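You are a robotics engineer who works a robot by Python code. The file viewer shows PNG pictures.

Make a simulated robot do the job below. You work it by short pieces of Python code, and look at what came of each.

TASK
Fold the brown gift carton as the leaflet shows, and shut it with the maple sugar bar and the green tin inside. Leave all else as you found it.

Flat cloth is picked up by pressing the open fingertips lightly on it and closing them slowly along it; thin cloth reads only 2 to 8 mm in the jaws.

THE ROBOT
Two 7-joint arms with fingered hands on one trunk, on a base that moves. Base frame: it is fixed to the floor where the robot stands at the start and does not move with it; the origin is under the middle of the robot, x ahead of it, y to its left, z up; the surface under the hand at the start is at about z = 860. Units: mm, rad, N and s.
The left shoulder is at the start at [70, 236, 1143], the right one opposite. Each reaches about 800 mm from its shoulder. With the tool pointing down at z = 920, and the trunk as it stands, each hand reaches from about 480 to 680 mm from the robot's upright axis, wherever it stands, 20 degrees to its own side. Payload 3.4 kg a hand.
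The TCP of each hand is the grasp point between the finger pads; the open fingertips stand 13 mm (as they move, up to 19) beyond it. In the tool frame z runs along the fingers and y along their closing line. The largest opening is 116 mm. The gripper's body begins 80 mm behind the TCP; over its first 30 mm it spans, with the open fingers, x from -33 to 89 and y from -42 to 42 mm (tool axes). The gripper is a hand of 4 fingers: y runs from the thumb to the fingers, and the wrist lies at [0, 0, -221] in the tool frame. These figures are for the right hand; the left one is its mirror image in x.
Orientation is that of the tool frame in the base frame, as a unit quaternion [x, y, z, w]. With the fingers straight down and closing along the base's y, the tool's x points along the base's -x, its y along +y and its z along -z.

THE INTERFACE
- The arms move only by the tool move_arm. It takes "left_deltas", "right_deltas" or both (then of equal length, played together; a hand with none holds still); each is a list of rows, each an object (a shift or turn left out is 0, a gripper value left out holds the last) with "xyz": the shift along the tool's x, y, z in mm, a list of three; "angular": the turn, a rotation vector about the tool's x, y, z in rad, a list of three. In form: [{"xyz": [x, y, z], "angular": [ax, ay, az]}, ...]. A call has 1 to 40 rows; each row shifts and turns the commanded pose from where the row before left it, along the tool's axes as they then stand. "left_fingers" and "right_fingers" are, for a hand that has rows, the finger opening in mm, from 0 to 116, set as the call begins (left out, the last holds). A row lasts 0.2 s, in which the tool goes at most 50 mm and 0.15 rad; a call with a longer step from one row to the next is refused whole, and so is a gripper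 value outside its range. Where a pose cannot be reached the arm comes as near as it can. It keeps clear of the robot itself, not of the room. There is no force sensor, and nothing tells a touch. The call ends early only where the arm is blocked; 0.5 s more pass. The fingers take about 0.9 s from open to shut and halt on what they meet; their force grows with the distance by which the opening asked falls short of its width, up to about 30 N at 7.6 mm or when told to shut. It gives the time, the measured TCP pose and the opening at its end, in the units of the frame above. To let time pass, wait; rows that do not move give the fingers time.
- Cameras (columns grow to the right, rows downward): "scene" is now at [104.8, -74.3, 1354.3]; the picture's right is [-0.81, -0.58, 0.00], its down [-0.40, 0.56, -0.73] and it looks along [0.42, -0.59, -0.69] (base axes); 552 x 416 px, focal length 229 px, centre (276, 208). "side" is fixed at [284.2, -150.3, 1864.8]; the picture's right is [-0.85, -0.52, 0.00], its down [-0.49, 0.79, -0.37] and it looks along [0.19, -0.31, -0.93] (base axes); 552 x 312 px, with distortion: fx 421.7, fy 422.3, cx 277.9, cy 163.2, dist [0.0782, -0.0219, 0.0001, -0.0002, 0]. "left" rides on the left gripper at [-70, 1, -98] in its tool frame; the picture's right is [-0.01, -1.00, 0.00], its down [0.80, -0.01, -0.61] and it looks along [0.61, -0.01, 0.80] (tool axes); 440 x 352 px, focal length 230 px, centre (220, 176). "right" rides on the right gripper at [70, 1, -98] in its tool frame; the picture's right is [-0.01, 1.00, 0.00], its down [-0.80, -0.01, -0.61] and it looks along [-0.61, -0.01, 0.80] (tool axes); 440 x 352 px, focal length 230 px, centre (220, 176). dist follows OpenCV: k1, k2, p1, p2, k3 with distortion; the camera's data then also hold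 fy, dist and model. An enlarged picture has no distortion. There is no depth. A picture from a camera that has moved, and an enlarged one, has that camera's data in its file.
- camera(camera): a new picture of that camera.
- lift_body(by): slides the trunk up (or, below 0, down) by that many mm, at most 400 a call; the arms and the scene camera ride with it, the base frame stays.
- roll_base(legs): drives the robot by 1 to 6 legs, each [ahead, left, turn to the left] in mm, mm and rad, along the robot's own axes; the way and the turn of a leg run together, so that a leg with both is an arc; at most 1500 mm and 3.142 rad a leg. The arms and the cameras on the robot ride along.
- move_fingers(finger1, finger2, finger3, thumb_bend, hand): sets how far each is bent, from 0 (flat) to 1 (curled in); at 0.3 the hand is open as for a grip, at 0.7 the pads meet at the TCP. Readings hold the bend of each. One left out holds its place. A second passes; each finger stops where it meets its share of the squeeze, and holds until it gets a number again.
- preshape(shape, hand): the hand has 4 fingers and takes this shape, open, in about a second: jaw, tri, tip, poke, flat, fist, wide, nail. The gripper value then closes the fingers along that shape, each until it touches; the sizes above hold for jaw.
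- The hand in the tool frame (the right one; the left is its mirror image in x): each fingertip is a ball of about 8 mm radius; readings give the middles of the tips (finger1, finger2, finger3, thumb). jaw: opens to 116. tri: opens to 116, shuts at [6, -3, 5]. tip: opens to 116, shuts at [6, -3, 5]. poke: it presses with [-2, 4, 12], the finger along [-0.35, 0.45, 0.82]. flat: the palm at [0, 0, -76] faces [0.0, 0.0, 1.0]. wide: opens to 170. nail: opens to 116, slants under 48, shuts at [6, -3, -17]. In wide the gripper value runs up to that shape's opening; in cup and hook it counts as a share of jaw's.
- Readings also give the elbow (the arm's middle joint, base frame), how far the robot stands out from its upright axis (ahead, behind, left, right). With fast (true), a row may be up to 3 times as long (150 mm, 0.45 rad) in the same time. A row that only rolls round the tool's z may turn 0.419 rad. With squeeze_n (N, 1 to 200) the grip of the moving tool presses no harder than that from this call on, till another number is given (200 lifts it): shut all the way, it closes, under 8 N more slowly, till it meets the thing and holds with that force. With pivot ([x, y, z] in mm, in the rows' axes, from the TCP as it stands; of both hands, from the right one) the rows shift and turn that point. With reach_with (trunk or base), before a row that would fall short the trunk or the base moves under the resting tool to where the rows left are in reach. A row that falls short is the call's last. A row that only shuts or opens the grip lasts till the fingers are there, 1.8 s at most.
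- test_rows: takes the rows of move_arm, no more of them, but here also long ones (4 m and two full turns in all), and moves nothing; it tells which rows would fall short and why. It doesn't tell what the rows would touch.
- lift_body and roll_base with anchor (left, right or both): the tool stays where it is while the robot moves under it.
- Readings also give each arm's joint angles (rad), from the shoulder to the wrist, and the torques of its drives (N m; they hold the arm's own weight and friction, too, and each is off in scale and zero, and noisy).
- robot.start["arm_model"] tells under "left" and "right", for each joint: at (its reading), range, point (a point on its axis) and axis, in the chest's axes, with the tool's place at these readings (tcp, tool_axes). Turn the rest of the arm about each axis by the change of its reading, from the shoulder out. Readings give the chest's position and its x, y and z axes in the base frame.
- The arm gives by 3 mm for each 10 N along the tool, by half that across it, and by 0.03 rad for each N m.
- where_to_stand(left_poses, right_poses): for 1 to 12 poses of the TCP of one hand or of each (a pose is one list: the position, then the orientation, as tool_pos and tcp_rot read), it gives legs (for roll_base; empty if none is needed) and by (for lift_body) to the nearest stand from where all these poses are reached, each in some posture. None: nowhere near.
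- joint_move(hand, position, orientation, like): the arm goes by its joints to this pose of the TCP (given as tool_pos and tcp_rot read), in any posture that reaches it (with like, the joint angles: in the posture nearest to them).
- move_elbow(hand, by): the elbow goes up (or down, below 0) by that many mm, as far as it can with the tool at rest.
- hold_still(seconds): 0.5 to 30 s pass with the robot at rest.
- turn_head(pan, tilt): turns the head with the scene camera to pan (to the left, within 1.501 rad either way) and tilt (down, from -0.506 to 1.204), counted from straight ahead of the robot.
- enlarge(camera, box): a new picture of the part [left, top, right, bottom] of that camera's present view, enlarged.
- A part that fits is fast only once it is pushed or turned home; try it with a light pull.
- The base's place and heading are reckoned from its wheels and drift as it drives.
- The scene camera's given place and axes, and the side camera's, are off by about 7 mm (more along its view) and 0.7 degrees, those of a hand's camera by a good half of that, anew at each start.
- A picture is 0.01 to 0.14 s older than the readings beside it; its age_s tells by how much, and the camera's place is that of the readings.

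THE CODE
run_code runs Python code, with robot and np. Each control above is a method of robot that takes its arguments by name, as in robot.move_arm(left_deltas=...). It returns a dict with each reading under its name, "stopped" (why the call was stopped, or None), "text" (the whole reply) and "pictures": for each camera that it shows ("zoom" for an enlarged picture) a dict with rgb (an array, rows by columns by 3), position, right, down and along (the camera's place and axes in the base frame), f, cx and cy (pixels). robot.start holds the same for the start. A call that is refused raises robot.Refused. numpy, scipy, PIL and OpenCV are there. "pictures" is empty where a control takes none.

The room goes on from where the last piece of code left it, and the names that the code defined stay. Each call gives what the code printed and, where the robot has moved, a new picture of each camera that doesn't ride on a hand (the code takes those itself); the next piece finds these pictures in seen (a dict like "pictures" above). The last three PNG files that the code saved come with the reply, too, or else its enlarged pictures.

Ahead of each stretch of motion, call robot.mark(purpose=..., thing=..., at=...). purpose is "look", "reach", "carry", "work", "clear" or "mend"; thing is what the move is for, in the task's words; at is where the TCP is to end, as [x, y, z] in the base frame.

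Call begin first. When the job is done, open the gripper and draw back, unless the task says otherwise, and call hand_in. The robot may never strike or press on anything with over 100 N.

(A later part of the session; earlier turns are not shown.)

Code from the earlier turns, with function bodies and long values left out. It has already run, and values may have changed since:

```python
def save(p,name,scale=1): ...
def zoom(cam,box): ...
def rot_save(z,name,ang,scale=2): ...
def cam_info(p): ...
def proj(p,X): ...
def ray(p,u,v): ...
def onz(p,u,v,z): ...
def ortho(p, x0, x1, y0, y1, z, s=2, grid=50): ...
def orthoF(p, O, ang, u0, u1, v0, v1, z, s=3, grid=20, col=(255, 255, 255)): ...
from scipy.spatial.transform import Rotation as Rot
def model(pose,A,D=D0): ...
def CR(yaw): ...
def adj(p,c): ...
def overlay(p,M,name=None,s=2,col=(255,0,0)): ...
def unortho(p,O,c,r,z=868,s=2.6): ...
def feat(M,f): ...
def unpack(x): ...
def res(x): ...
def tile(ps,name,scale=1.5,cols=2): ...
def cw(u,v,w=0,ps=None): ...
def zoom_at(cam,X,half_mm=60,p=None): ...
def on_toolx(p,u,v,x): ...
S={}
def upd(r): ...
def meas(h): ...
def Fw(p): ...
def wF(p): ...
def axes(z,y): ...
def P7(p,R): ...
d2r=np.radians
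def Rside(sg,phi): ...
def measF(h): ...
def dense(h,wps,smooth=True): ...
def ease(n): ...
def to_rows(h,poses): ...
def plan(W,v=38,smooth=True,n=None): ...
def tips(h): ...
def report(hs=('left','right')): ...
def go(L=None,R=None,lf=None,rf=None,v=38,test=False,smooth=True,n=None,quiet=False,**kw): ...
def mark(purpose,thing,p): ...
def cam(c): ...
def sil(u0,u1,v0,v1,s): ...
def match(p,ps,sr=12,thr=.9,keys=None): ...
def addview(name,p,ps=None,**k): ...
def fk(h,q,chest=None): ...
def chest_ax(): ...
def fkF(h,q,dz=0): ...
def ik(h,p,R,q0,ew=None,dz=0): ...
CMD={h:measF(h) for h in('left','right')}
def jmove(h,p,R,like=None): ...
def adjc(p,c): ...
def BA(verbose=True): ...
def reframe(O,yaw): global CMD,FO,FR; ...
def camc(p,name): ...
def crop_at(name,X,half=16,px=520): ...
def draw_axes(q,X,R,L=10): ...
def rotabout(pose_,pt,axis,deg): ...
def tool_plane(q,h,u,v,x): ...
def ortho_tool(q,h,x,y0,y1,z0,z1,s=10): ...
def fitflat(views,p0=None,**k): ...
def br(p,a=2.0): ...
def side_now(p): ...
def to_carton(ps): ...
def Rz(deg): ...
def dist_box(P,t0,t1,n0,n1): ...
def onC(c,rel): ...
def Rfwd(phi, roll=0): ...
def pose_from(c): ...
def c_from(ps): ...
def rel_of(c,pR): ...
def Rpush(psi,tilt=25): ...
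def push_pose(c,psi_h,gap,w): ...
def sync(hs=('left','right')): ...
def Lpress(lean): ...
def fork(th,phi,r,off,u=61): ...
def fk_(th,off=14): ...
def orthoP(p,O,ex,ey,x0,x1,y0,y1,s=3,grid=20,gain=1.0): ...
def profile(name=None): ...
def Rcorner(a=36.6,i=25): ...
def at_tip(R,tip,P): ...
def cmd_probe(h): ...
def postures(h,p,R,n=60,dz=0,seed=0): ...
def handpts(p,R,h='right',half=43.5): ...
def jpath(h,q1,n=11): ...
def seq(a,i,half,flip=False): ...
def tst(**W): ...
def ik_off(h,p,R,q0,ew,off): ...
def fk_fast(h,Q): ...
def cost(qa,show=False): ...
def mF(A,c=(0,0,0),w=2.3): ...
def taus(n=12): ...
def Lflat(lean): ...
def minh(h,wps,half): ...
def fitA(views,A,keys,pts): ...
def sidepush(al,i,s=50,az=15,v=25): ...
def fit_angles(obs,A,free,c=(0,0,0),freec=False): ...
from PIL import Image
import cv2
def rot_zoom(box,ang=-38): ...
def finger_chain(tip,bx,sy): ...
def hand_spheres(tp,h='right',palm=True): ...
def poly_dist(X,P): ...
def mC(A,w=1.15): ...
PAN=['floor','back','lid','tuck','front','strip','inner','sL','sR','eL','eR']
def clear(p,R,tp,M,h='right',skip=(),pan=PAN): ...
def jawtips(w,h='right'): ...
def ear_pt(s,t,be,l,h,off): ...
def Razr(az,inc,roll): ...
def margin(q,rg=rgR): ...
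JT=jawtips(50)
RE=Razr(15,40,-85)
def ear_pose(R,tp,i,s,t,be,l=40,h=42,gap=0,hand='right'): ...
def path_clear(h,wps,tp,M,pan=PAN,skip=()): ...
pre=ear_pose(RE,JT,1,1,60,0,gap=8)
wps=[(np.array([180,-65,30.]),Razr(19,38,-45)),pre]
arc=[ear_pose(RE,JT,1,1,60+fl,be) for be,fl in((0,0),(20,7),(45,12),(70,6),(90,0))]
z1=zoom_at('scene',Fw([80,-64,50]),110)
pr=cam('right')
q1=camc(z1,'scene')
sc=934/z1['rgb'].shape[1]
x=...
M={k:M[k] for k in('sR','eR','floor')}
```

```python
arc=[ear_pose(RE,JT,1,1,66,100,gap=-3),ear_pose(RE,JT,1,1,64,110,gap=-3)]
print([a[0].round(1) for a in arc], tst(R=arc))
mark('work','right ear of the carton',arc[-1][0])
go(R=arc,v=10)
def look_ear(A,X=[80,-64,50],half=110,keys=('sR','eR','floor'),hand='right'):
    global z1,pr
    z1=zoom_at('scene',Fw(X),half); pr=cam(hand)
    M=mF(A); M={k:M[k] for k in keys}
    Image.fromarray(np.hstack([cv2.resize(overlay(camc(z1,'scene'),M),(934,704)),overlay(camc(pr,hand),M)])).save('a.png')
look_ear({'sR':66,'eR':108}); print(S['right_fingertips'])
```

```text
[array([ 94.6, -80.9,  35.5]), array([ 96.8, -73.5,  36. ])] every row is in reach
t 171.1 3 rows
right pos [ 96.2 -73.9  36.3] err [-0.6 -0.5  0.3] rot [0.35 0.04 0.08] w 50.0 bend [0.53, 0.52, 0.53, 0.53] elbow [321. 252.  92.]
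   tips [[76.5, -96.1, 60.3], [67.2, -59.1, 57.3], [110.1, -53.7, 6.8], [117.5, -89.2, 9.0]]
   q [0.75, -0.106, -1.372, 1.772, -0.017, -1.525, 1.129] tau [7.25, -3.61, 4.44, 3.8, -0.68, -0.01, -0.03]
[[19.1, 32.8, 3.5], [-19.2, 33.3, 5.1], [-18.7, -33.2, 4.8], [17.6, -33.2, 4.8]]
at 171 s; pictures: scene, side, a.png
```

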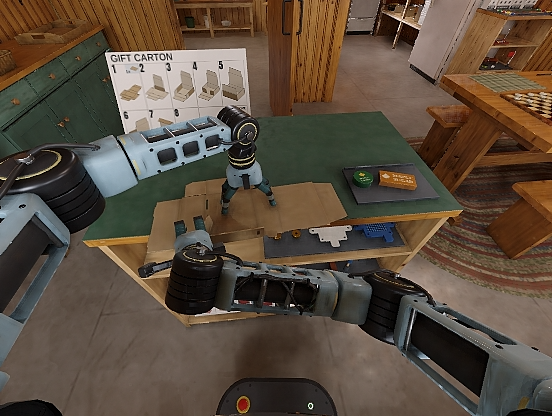

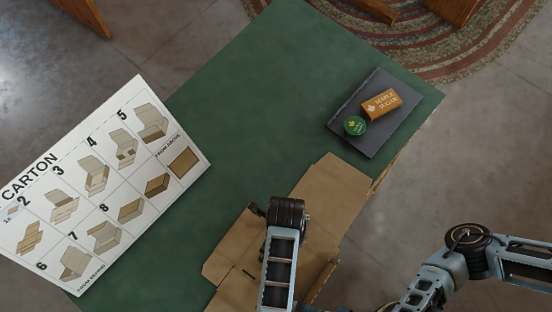

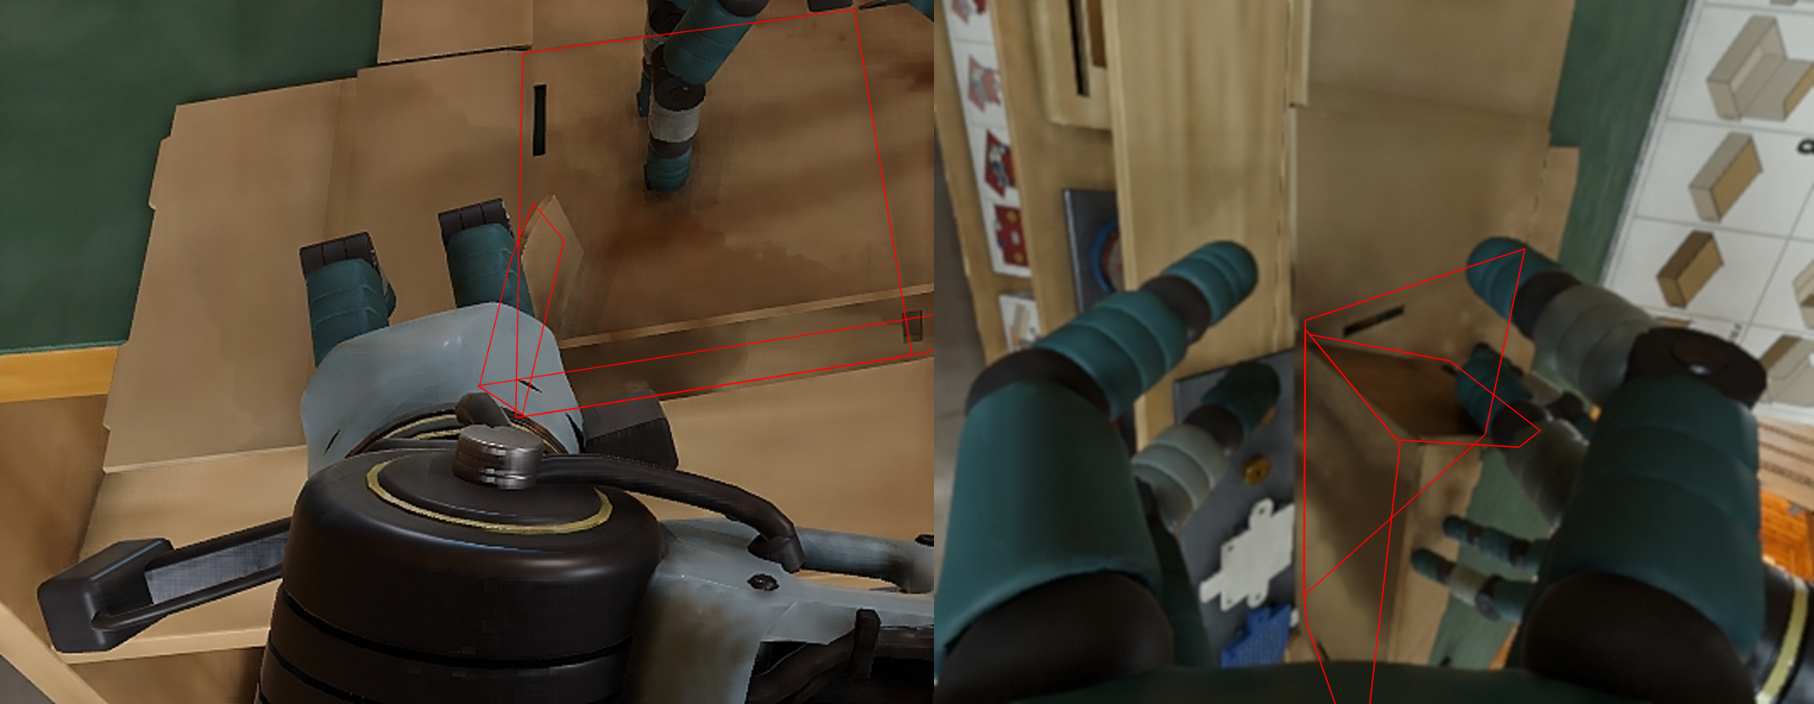

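```python
q1=camc(z1,'scene')
x=fit_angles([(q1,('eR',2),np.array([553,196])/sc),(q1,('eR',1),np.array([584,250])/sc),(camc(pr,'right'),('eR',4),np.array([1423-934,440])/2)],{'sR':70,'eR':110},['sR','eR'])
print(clear(*measF('right'),S['right_fingertips'],mC({'sR':x[0],'eR':x[1]}),pan=['sR','eR']))
t=tips('right')[1]; print(t)
for be in(110,120,130,140): print(be, ear_pose(RE,JT,1,1,70,be,gap=-3,h=46)[0].round(1))
```

```text
{'sR': np.float64(72.0), 'eR': np.float64(113.5)} [] res [ 0.3  0.2 -0.2 -0.8 -0.3 -1.7]
{'sR': (11.7, '3d0.0'), 'eR': (-2.1, '2d0.4')}
[ 67.152 -59.086  57.287]
110 [ 92.4 -73.7  37.6]
120 [ 93.8 -66.7  37.1]
130 [ 96.3 -60.   36.2]
140 [100.  -53.8  34.9]
at 171 s; pictures: none, as the robot has not moved
```

```python
arc=[ear_pose(RE,JT,1,1,68,122,gap=-2.5,h=44),ear_pose(RE,JT,1,1,66,135,gap=-2.5,h=44)]
print([a[0].round(1) for a in arc], tst(R=arc), clear(*arc[-1],JT,mC({'sR':70,'eR':135}),pan=['sR','floor']))
mark('work','right ear of the carton',arc[-1][0])
go(R=arc,v=10)
look_ear({'sR':68,'eR':135}); print(S['right_fingertips'])
```

```text
[array([ 95.1, -66. ,  36. ]), array([101.2, -56.7,  34.8])] every row is in reach {'sR': (16.2, '3d0.0'), 'floor': (19.6, '3d0.0')}
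t 172.2 2 rows
right pos [102.2 -58.7  35.7] err [ 1.  -2.   0.9] rot [0.27 0.1  0.11] w 49.6 bend [0.53, 0.53, 0.53, 0.53] elbow [321. 275.  90.]
   tips [[82.5, -80.9, 59.7], [73.7, -43.7, 56.5], [116.0, -38.5, 6.1], [123.5, -74.0, 8.4]]
   q [0.749, -0.042, -1.374, 1.847, -0.009, -1.536, 1.134] tau [7.06, -3.52, 4.38, 3.92, -0.59, 0.13, 0.03]
[[19.1, 32.8, 3.5], [-19.2, 32.8, 4.8], [-18.7, -33.2, 4.8], [17.6, -33.2, 4.8]]
at 172 s; pictures: scene, side, a.png
```

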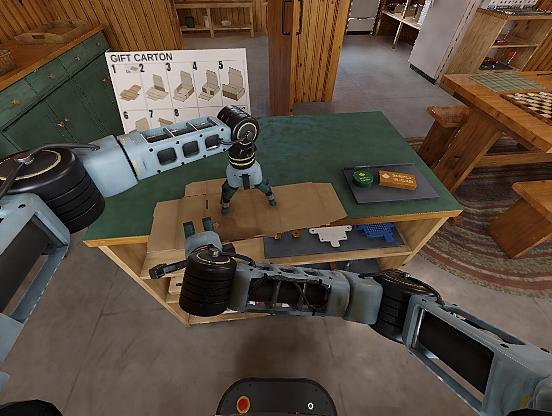

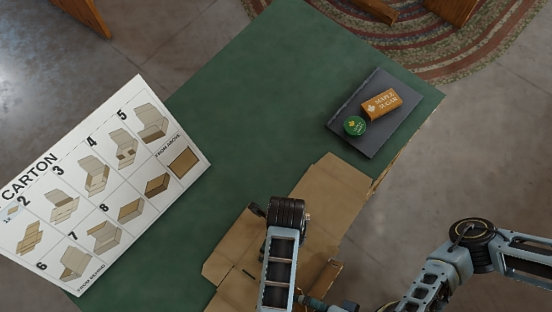

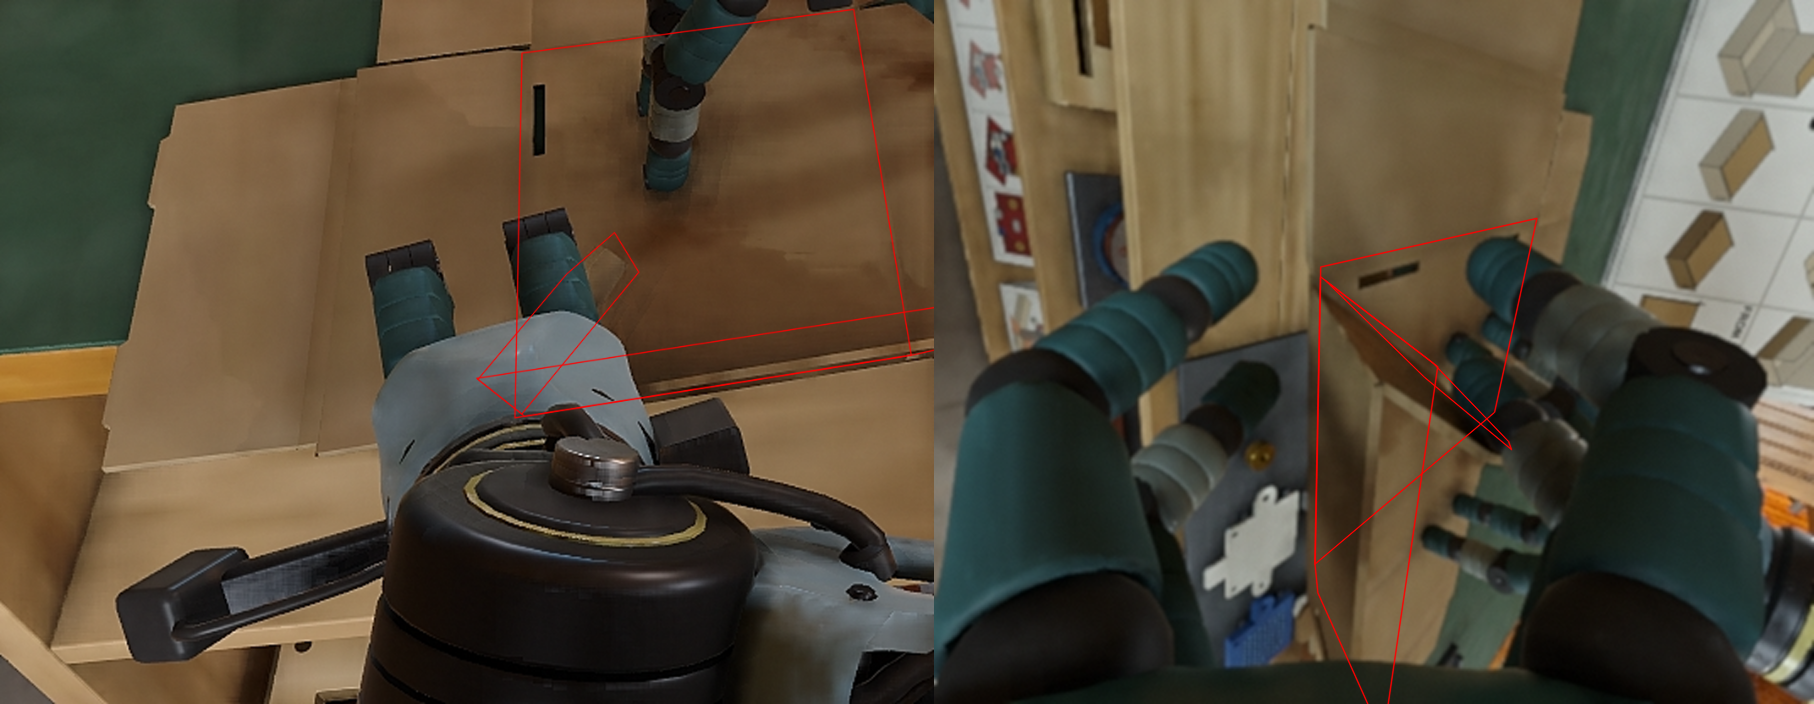

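```python
q1=camc(z1,'scene'); qr=camc(pr,'right')
x=fit_angles([(q1,('eR',2),np.array([614,250])/sc),(qr,('eR',4),np.array([1377-934,383])/2),(qr,('sR',2),np.array([1345-934,660])/2)],{'sR':60,'eR':130},['sR','eR'])
print(clear(*measF('right'),S['right_fingertips'],mC({'sR':x[0],'eR':x[1]}),pan=['sR','eR']))
M=mF({'sR':x[0],'eR':x[1]}); M={k:M[k] for k in('sR','eR','floor')}
zz=zoom('right',[170,100,330,230]); z2=zoom_at('scene',Fw([80,-40,50]),45)
Image.fromarray(np.hstack([cv2.resize(overlay(camc(z2,'scene'),M),(934,704)),cv2.resize(overlay(camc(br(zz,1.5) if False else zz,'right'),M),(880,704))])).save('a.png')
```

```text
{'sR': np.float64(63.1), 'eR': np.float64(136.1)} [] res [ 1.  -1.3  7.  -3.3 10.5 38.3]
{'sR': (15.1, '3d0.0'), 'eR': (1.5, '2d0.4')}
at 172 s; pictures: a.png
```

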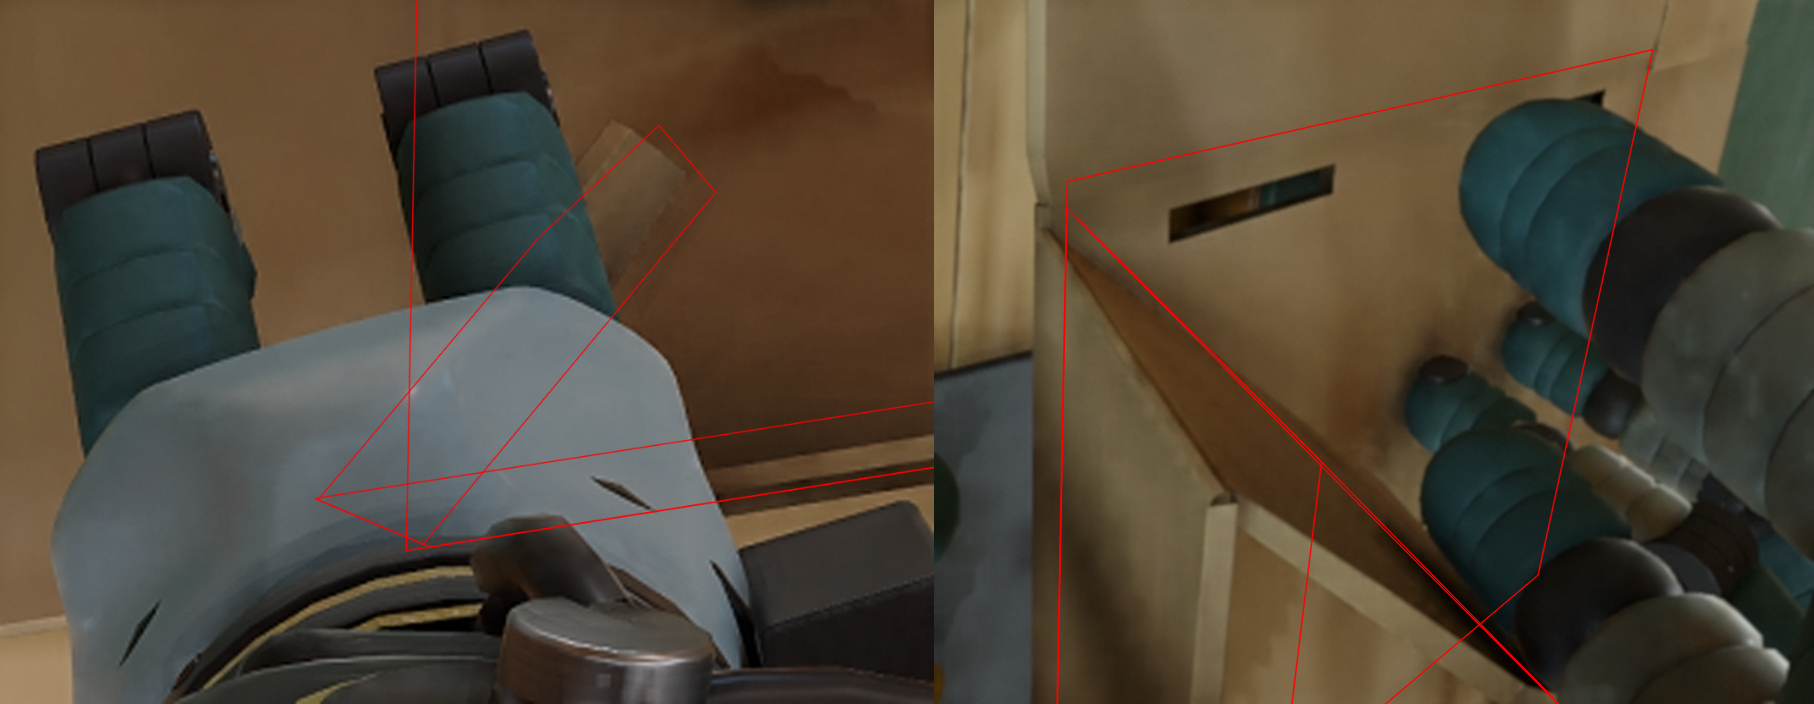

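```python
q2=camc(z2,'scene'); qz=camc(zz,'right'); s2=934/z2['rgb'].shape[1]; sz=880/zz['rgb'].shape[1]; szy=704/zz['rgb'].shape[0]
x=fit_angles([(q2,('eR',2),np.array([622,127])/s2),(q2,('eR',1),np.array([686,172])/s2),(qz,('eR',4),np.array([(1238-934)/sz,503/szy]))],{'sR':60,'eR':130},['sR','eR'])
print(clear(*measF('right'),S['right_fingertips'],mC({'sR':x[0],'eR':x[1]}),pan=['sR','eR']))
```

```text
{'sR': np.float64(58.1), 'eR': np.float64(131.2)} [] res [ 0.3  0.9 -0.7 -0.3  0.5 -3.2]
{'sR': (13.4, '3d0.0'), 'eR': (1.4, '2d0.4')}
at 172 s; pictures: none, as the robot has not moved
```

```python
print([k for k in S.keys()]); print(S.get('base position'),S.get('base heading'))
def ik2(h,p,R,q0,db=(0,0,0),ew=None): 
    q,e,el=ik(h,np.array(p,float)-db,R,q0,ew); return q,e,el+db
def rotF(R,ax,deg): return Rot.from_rotvec(np.array(ax,float)*d2r(deg)).as_matrix()@R
qL=np.array(S['left_joint angles']); qR=np.array(S['right_joint angles'])
JL=jawtips(50,'left')
for du in(-100,-140,-170):
    db=np.array([du,0,0.]); print('base',du)
    for tilt,lean in((22,0),(30,0),(30,15),(35,25)):
        R=rotF(Lpress(lean),[0,1,0],-tilt)
        out=[]
        for tip in([-165,-10,12],[-136,-10,10],[-58,-10,45]):
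            p,_=at_tip(R,JL[2],tip); q,e,el=ik2('left',p,R,qL+[0,0,0,0,0,0,1.5],db); out.append((round(e,1),q.round(2).tolist()))
        print('  L',tilt,lean,R[:,2].round(2),out[0],out[2])
    for az,inc in((0,50),(0,58),(10,55)):
        R=Rcorner(az,inc); p,_=at_tip(R,jawtips(116)[1],[20,121,10.3]); q,e,el=ik2('right',p,R,qR+[-.3,0,0,0,0,0,1],db); print('  R',az,inc,round(e,1),q.round(2),el.round(0),clear(p,R,jawtips(116),mC({'sR':60,'eR':86}),pan=['sR','eR']))
```

```text
['stopped', 't', 'left_tool_pos', 'left_tcp_rot', 'left_width', 'left_shape', 'left_bend', 'left_fingertips', 'left_joint angles', 'left_joint torques', 'left_elbow', 'right_tool_pos', 'right_tcp_rot', 'right_width', 'right_shape', 'right_bend', 'right_fingertips', 'right_joint angles', 'right_joint torques', 'right_elbow', 'trunk travel left (down, up)', 'robot x, y, heading', 'stands out', 'chest position', 'chest axes', 'head pan, tilt', "left joints allow a turn about the tool's z of", "right joints allow a turn about the tool's z of", 'right hand out of reach, approached as far as the arm can']
None None
base -100
  L 22 0 [ 0.37  0.   -0.93] (np.float64(0.0), [1.47, 0.22, -1.54, 0.59, -1.42, 1.82, 0.59]) (np.float64(0.0), [1.52, 0.62, -1.55, 1.48, -1.28, 1.75, 1.08])
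  L 30 0 [ 0.5   0.   -0.87] (np.float64(15.6), [1.51, 0.02, -1.94, 0.2, -1.03, 1.9, 0.39]) (np.float64(0.0), [1.49, 0.55, -1.53, 1.3, -1.2, 1.85, 1.01])
  L 30 15 [ 0.48  0.26 -0.84] (np.float64(0.7), [1.43, 0.12, -1.41, 0.2, -1.33, 1.88, 0.39]) (np.float64(0.0), [1.41, 0.73, -1.46, 1.43, -1.12, 1.67, 0.99])
  L 35 25 [ 0.52  0.42 -0.74] (np.float64(5.0), [1.4, 0.18, -1.39, 0.2, -1.17, 1.88, 0.41]) (np.float64(0.0), [1.33, 0.79, -1.4, 1.41, -1.01, 1.61, 0.95])
  R 0 50 0.0 [ 0.43  0.03 -1.03  2.03 -0.14 -1.76  2.4 ] [286. 281.  43.] {'sR': (29.4, 'palm'), 'eR': (52.2, '3d0.4')}
  R 0 58 0.0 [ 0.48 -0.04 -0.96  1.96 -0.02 -1.86  2.35] [272. 266.  51.] {'sR': (42.9, 'palm'), 'eR': (52.3, '3d0.4')}
  R 10 55 0.0 [ 0.45  0.07 -0.98  2.07  0.05 -1.77  2.26] [283. 294.  45.] {'sR': (26.7, 'palm'), 'eR': (49.6, 'Td0.0')}
base -140
  L 22 0 [ 0.37  0.   -0.93] (np.float64(0.0), [1.47, 0.43, -1.55, 1.03, -1.36, 1.77, 0.82]) (np.float64(0.0), [1.52, 0.7, -1.56, 1.68, -1.25, 1.7, 1.2])
  L 30 0 [ 0.5   0.   -0.87] (np.float64(0.0), [1.44, 0.28, -1.52, 0.72, -1.34, 1.91, 0.68]) (np.float64(0.0), [1.49, 0.64, -1.55, 1.53, -1.16, 1.79, 1.13])
  L 30 15 [ 0.48  0.26 -0.84] (np.float64(0.0), [1.37, 0.49, -1.43, 0.93, -1.22, 1.75, 0.73]) (np.float64(0.0), [1.42, 0.83, -1.48, 1.65, -1.1, 1.59, 1.09])
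  L 35 25 [ 0.52  0.42 -0.74] (np.float64(0.0), [1.3, 0.52, -1.35, 0.88, -1.11, 1.74, 0.71]) (np.float64(0.0), [1.34, 0.9, -1.44, 1.63, -0.99, 1.51, 1.03])
  R 0 50 0.0 [ 0.36  0.06 -1.1   2.15 -0.21 -1.83  2.43] [266. 286.  33.] {'sR': (29.4, 'palm'), 'eR': (52.2, '3d0.4')}
  R 0 58 0.0 [ 0.4  -0.01 -1.02  2.09 -0.08 -1.92  2.38] [253. 270.  39.] {'sR': (42.9, 'palm'), 'eR': (52.3, '3d0.4')}
  R 10 55 0.0 [ 0.38  0.1  -1.04  2.2  -0.01 -1.83  2.29] [263. 298.  36.] {'sR': (26.7, 'palm'), 'eR': (49.6, 'Td0.0')}
base -170
  L 22 0 [ 0.37  0.   -0.93] (np.float64(0.0), [1.47, 0.52, -1.56, 1.25, -1.34, 1.73, 0.93]) (np.float64(0.0), [1.53, 0.75, -1.57, 1.82, -1.24, 1.66, 1.28])
  L 30 0 [ 0.5   0.   -0.87] (np.float64(0.0), [1.44, 0.42, -1.53, 1.02, -1.28, 1.86, 0.83]) (np.float64(0.0), [1.5, 0.7, -1.56, 1.68, -1.14, 1.74, 1.21])
  L 30 15 [ 0.48  0.26 -0.84] (np.float64(0.0), [1.36, 0.6, -1.45, 1.17, -1.18, 1.69, 0.84]) (np.float64(0.0), [1.42, 0.89, -1.5, 1.79, -1.09, 1.54, 1.15])
  L 35 25 [ 0.52  0.42 -0.74] (np.float64(0.0), [1.28, 0.65, -1.38, 1.14, -1.07, 1.66, 0.81]) (np.float64(0.0), [1.34, 0.97, -1.47, 1.78, -0.98, 1.45, 1.08])
  R 0 50 0.0 [ 0.32  0.09 -1.16  2.24 -0.26 -1.88  2.45] [250. 289.  28.] {'sR': (29.4, 'palm'), 'eR': (52.2, '3d0.4')}
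  R 0 58 0.0 [ 0.34  0.01 -1.07  2.18 -0.13 -1.97  2.4 ] [239. 272.  32.] {'sR': (42.9, 'palm'), 'eR': (52.3, '3d0.4')}
  R 10 55 0.0 [ 0.33  0.13 -1.1   2.29 -0.07 -1.87  2.32] [248. 302.  30.] {'sR': (26.7, 'palm'), 'eR': (49.6, 'Td0.0')}
at 172 s; pictures: none, as the robot has not moved
```

```python
RP=Rcorner(8,53)
w1=ear_pose(RE,JT,1,1,62,105,gap=-2); w2=ear_pose(RE,JT,1,1,60,84,gap=6)
wps=[w1,w2,(w2[0]+[35,-4,35],Razr(15,42,-75)),(np.array([185,-30,105.]),Razr(12,48,-35)),(np.array([160,45,112.]),RP)]
print(path_clear('right',wps,JT,mC({'sR':60,'eR':86}),pan=['sR','eR','floor'])); print(tst(R=wps))
```

```text
[('eR', 2.3, '2d0.0'), ('eR', 4.8, '2d0.6'), ('eR', 13.7, '2d0.0'), ('eR', 26.8, '2d0.0'), ('sR', 34.6, '2d0.0'), ('sR', 43.5, '2d0.0'), ('sR', 51.7, '2d0.0'), ('sR', 57.8, '2d0.0'), ('sR', 61.3, '2d0.0'), ('sR', 63.2, '2d0.0'), ('sR', 63.8, '2d0.0'), ('sR', 62.7, '2d0.0'), ('sR', 59.5, '2d0.0'), ('sR', 55.9, '2d0.0'), ('sR', 53.7, '2d0.0')]
every row is in reach
at 172 s; pictures: scene, side
```

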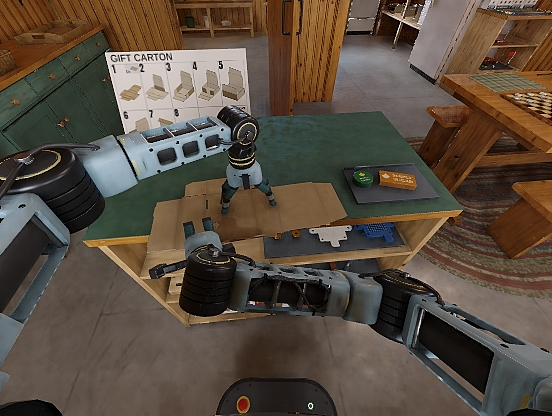

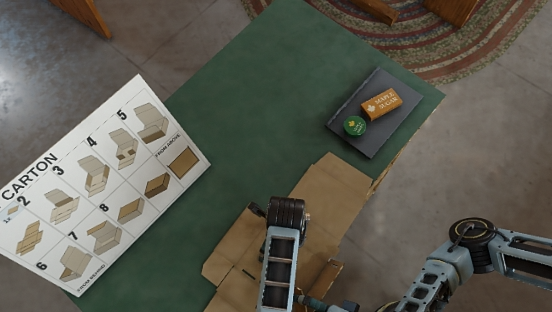

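```python
w2=ear_pose(RE,JT,1,1,60,76,gap=2)
mark('clear','right ear of the carton',w2[0])
go(R=[w1,w2],v=18)
look_ear({'sR':60,'eR':86})
```

```text
t 173.5 4 rows
right pos [ 105.4 -102.6   34.8] err [-0.2  0.3  0.4] rot [ 0.12 -0.1   0.11] w 49.8 bend [0.53, 0.53, 0.53, 0.53] elbow [323. 228.  96.]
   tips [[85.6, -124.7, 58.8], [76.8, -87.6, 55.5], [119.3, -82.5, 5.2], [126.8, -117.9, 7.6]]
   q [0.745, -0.202, -1.405, 1.684, -0.047, -1.534, 1.161] tau [6.72, -5.3, 4.0, 4.01, -0.57, 0.37, -0.02]
at 174 s; pictures: scene, side, a.png
```

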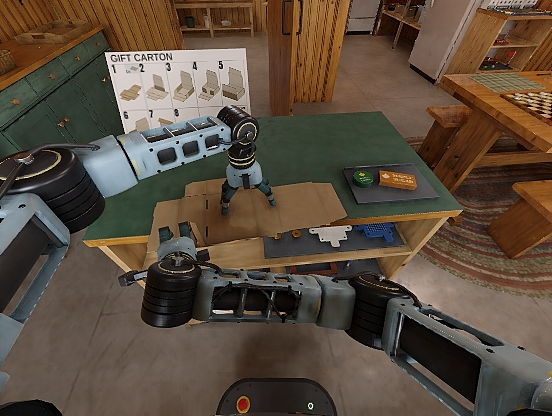

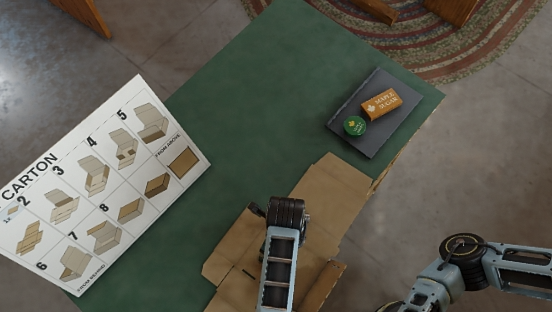

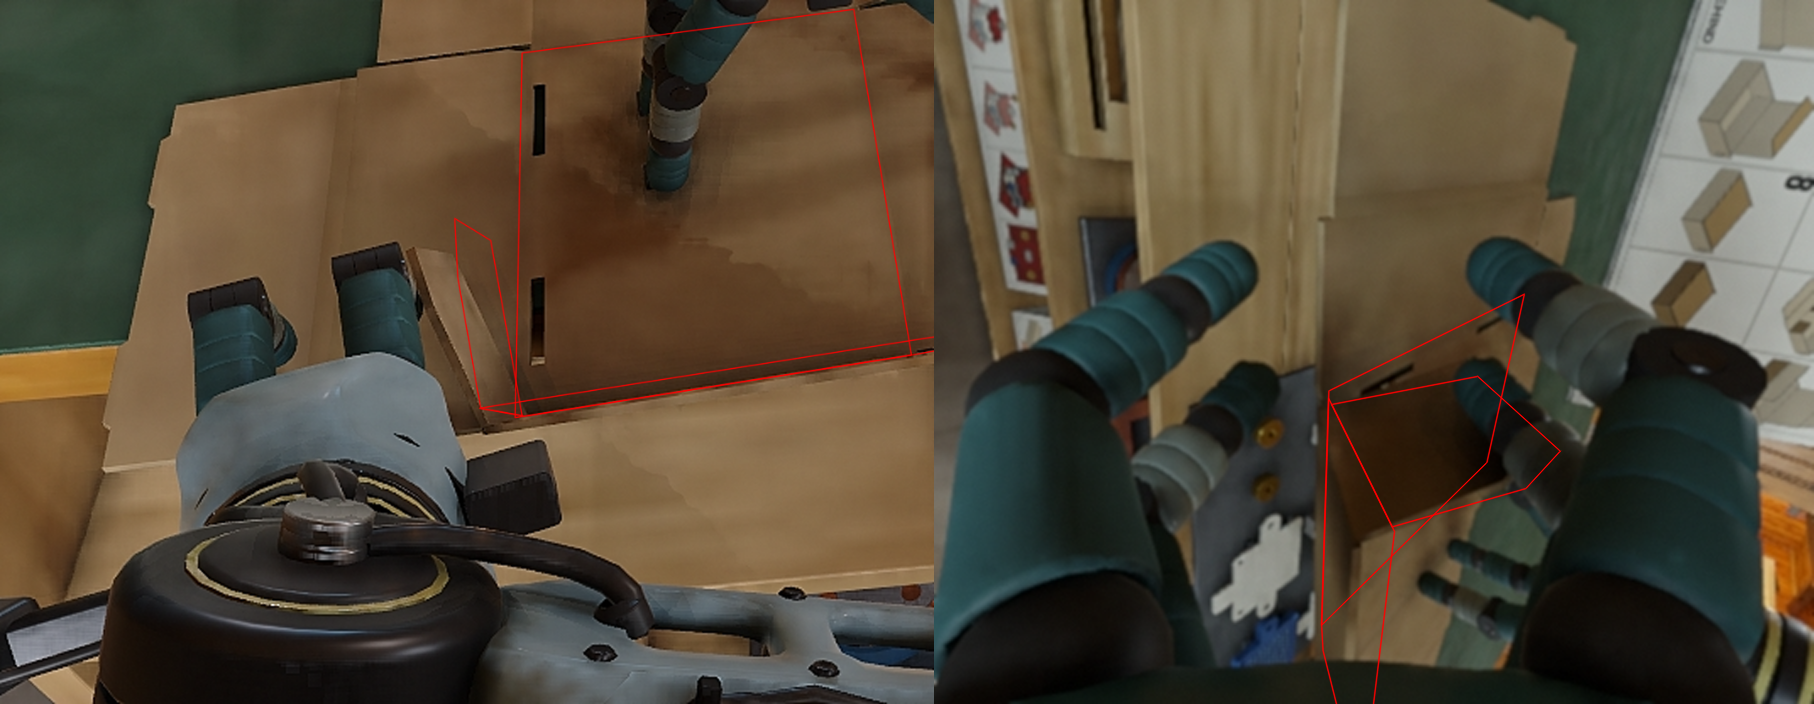

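```python
q1=camc(z1,'scene'); qr=camc(pr,'right')
x=fit_angles([(q1,('eR',2),np.array([415,249])/sc),(q1,('eR',1),np.array([450,254])/sc),(q1,('eR',4),np.array([487,430])/sc),(qr,('eR',4),np.array([1358-934,546])/2)],{'sR':60,'eR':70},['sR','eR'])
print(clear(*measF('right'),S['right_fingertips'],mC({'sR':x[0],'eR':x[1]}),pan=['sR','eR']))
zz=zoom('right',[200,150,330,280]); z2=zoom_at('scene',Fw([85,-80,60]),40); z3=zoom_at('side',Fw([85,-60,60]),60)
tile([z2,br(zz,1.8),z3],'a.png',1.5,2)
```

```text
{'sR': np.float64(52.8), 'eR': np.float64(74.8)} [] res [-0.7  0.2  0.4 -1.  -1.   1.6  1.1 -3.7]
{'sR': (21.2, '3d0.0'), 'eR': (-1.3, '2d0.6')}
at 174 s; pictures: a.png
```

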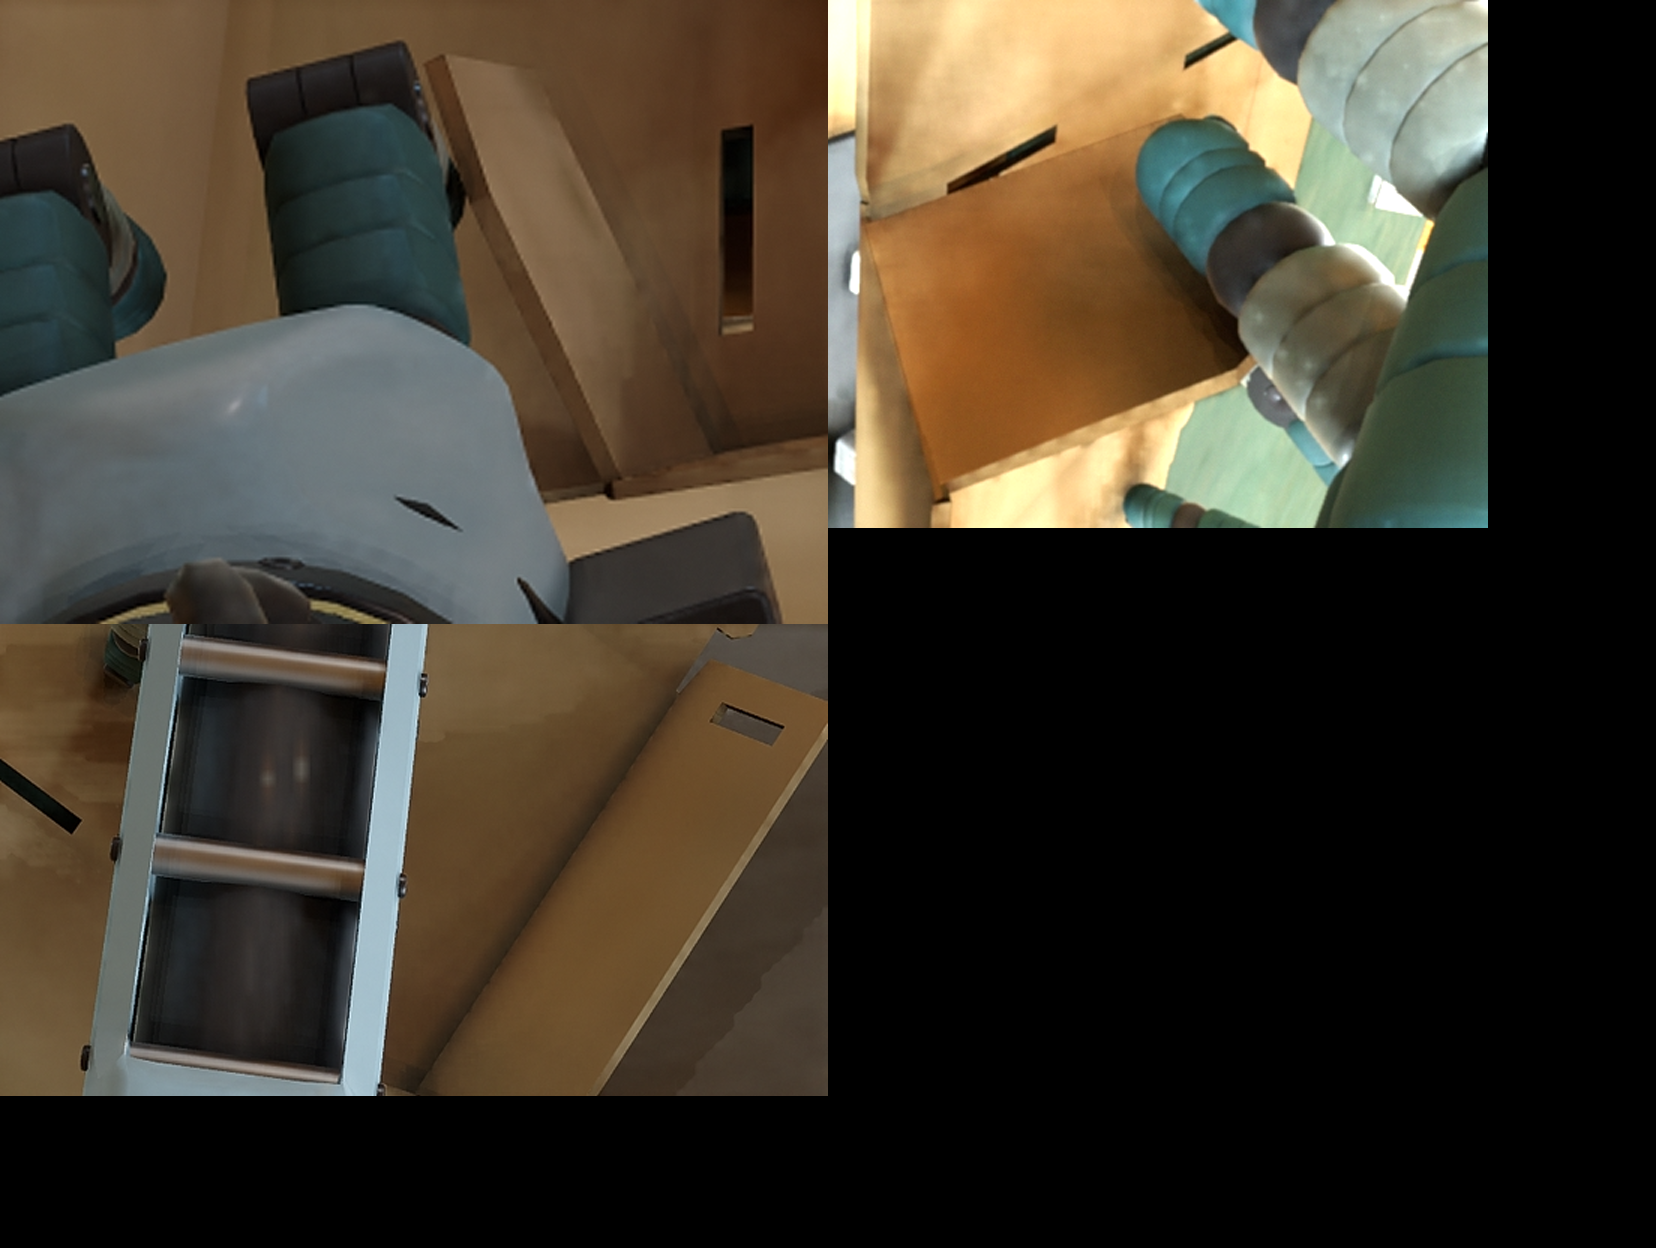

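```python
w3=ear_pose(RE,JT,1,1,58,55,gap=2); print(w3[0], tst(R=[w3]))
mark('clear','right ear of the carton',w3[0])
go(R=[w3],v=14)
look_ear({'sR':57,'eR':70})
```

```text
[ 117.216 -114.507   28.598] every row is in reach
t 174.5 2 rows
right pos [ 116.3 -114.1   27.7] err [-0.9  0.4 -0.9] rot [ 0.12 -0.1   0.11] w 49.8 bend [0.53, 0.53, 0.53, 0.53] elbow [323. 221.  96.]
   tips [[96.6, -136.2, 51.7], [87.8, -99.1, 48.4], [130.3, -94.0, -1.9], [137.7, -129.5, 0.5]]
   q [0.74, -0.23, -1.447, 1.66, -0.061, -1.538, 1.199] tau [6.83, -5.32, 4.37, 4.15, -0.56, 0.38, -0.08]
at 175 s; pictures: scene, side, a.png
```

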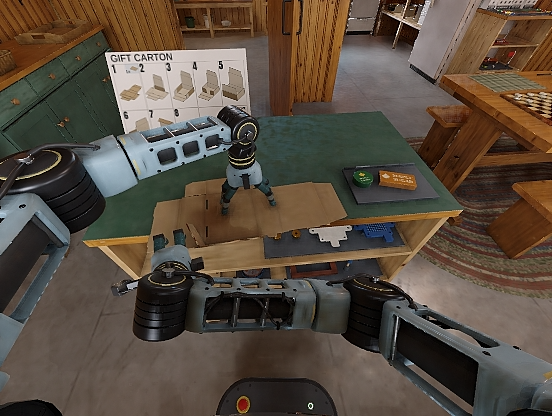

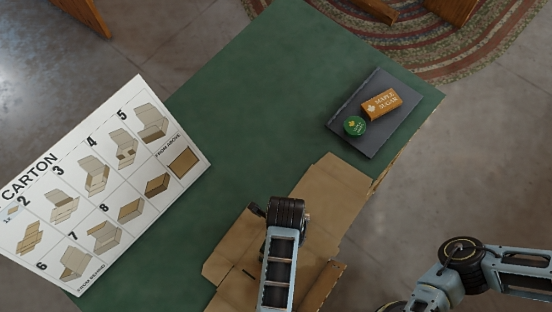

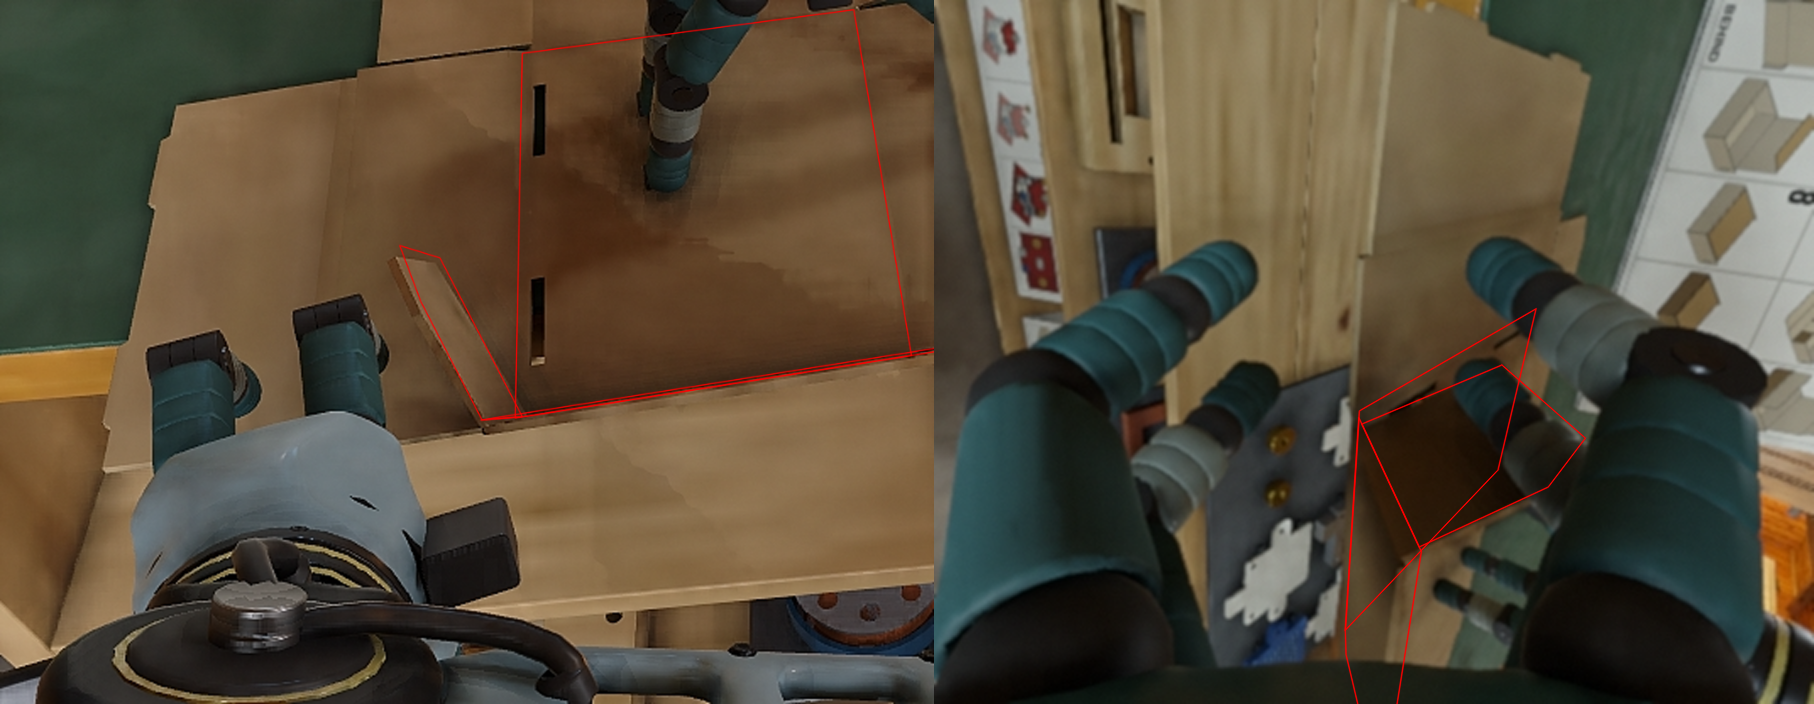

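```python
q1=camc(z1,'scene'); qr=camc(pr,'right')
x=fit_angles([(q1,('eR',2),np.array([396,258])/sc),(q1,('eR',1),np.array([436,264])/sc),(q1,('eR',4),np.array([487,430])/sc),(qr,('eR',4),np.array([1405-934,563])/2)],{'sR':60,'eR':70},['sR','eR'])
z3=zoom_at('side',Fw([90,30,30]),90)
M=mF({'sR':x[0],'eR':x[1]}); M={k:M[k] for k in('sR','eR','floor','slotR')}
z2=zoom_at('scene',Fw([85,-70,50]),50)
Image.fromarray(np.hstack([cv2.resize(overlay(camc(z2,'scene'),M),(828,624)),overlay(side_now(z3),M)])).save('a.png')
```

```text
{'sR': np.float64(53.4), 'eR': np.float64(69.0)} [] res [-0.4 -0.2 -0.5 -1.5 -1.1  1.   0.2 -4. ]
Traceback (most recent call last):
  File "code102", line 6, in <module>
    Image.fromarray(np.hstack([cv2.resize(overlay(camc(z2,'scene'),M),(828,624)),overlay(side_now(z3),M)])).save('a.png')
                    ~~~~~~~~~^^^^^^^^^^^^^^^^^^^^^^^^^^^^^^^^^^^^^^^^^^^^^^^^^^^^^^^^^^^^^^^^^^^^^^^^^^^^^
ValueError: all the input array dimensions except for the concatenation axis must match exactly, but along dimension 0, the array at index 0 has size 624 and the array at index 1 has size 630
at 175 s; pictures: 519_zoom.png, 521_zoom.png
```

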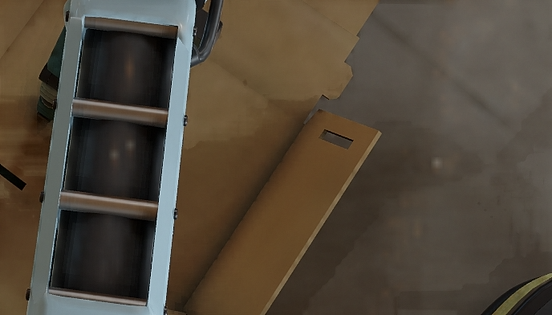

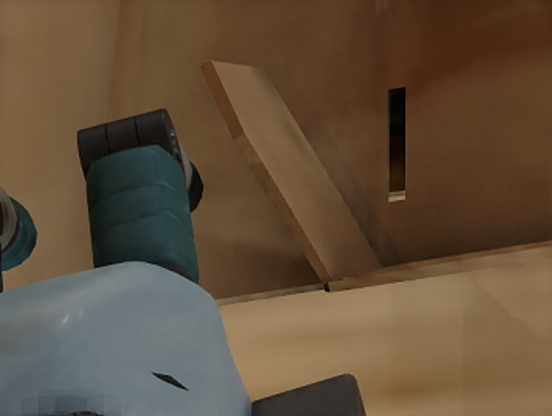

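```python
RE2=Razr(10,48,-86)
a1=ear_pose(RE,JT,1,1,56,72,gap=-1); a2=ear_pose(Razr(13,43,-85),JT,1,1,60,100,gap=-2.5); a3=ear_pose(RE2,JT,1,1,58,128,gap=-2,l=42,h=42)
print([a[0].round(1) for a in(a1,a2,a3)], tst(R=[a1,a2,a3]), clear(*a3,JT,mC({'sR':58,'eR':128}),pan=['sR','eR','floor']))
J2=jawtips(14); a4=ear_pose(RE2,J2,1,1,55,163,gap=-1,l=36,h=40); print(a4[0].round(1), clear(*a4,J2,mC({'sR':55,'eR':163}),pan=['sR','eR','floor']), (a4[0]+np.array(J2)@RE2.T).round(0))
print(ik('right',*a4,qR))
```

```text
[array([ 110.1, -102.7,   34.4]), array([101. , -81.4,  38.6]), array([105.8, -61.3,  39.9])] every row is in reach {'sR': (17.0, '3d0.0'), 'eR': (-0.0, '2d0.0'), 'floor': (31.1, '3d0.0')}
[110.2 -49.3  39.6] {'sR': (1.3, '3d0.0'), 'eR': (0.0, '2d0.0'), 'floor': (28.7, '3d0.0')} [[ 98. -70.  47.]
 [ 93. -32.  45.]
 [116. -30.  25.]
 [120. -68.  27.]]
(array([ 0.752, -0.106, -1.299,  1.813,  0.089, -1.691,  1.114]), np.float64(0.00010512177833519957), array([318.896, 253.6  ,  94.14 ]))
at 175 s; pictures: scene, side
```

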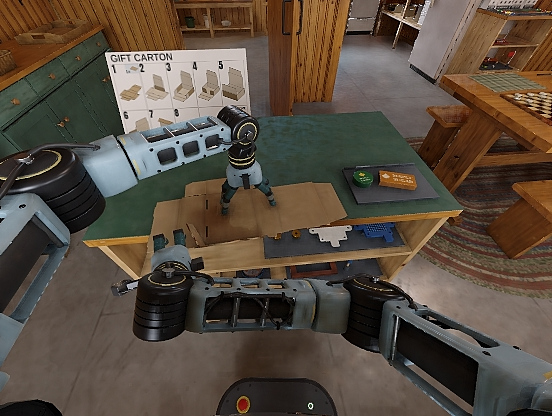

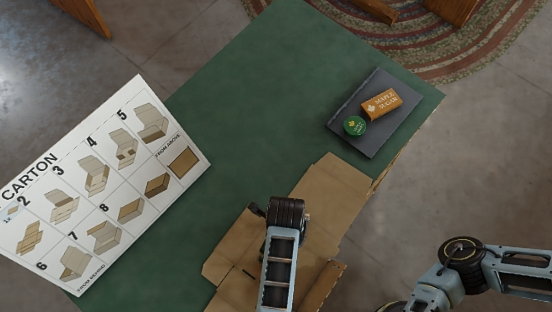

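```python
mark('work','right ear of the carton',a4[0])
go(R=[a1,a2,a3],v=20,quiet=True)
go(R=[(a4[0],RE2)],v=6,rf=14,squeeze_n=12)
look_ear({'sR':55,'eR':160}); print(S['right_fingertips'])
```

```text
t 177.7 4 rows
right pos [109.7 -49.7  38.2] err [-0.4 -0.4 -1.3] rot [-0.1   0.17  0.2 ] w 14.9 bend [0.73, 0.67, 0.72, 0.68] elbow [317. 254.  91.]
   tips [[108.5, -68.7, 41.7], [95.7, -32.2, 46.6], [110.3, -30.7, 33.1], [116.5, -67.5, 33.3]]
   q [0.74, -0.117, -1.302, 1.812, 0.07, -1.695, 1.108] tau [8.23, -5.05, 4.39, 4.86, -0.84, 0.47, -0.1]
[[18.9, 4.4, 0.5], [-18.7, 14.9, 1.0], [-18.9, -5.0, 1.1], [18.3, -7.2, 1.3]]
at 178 s; pictures: scene, side, a.png
```

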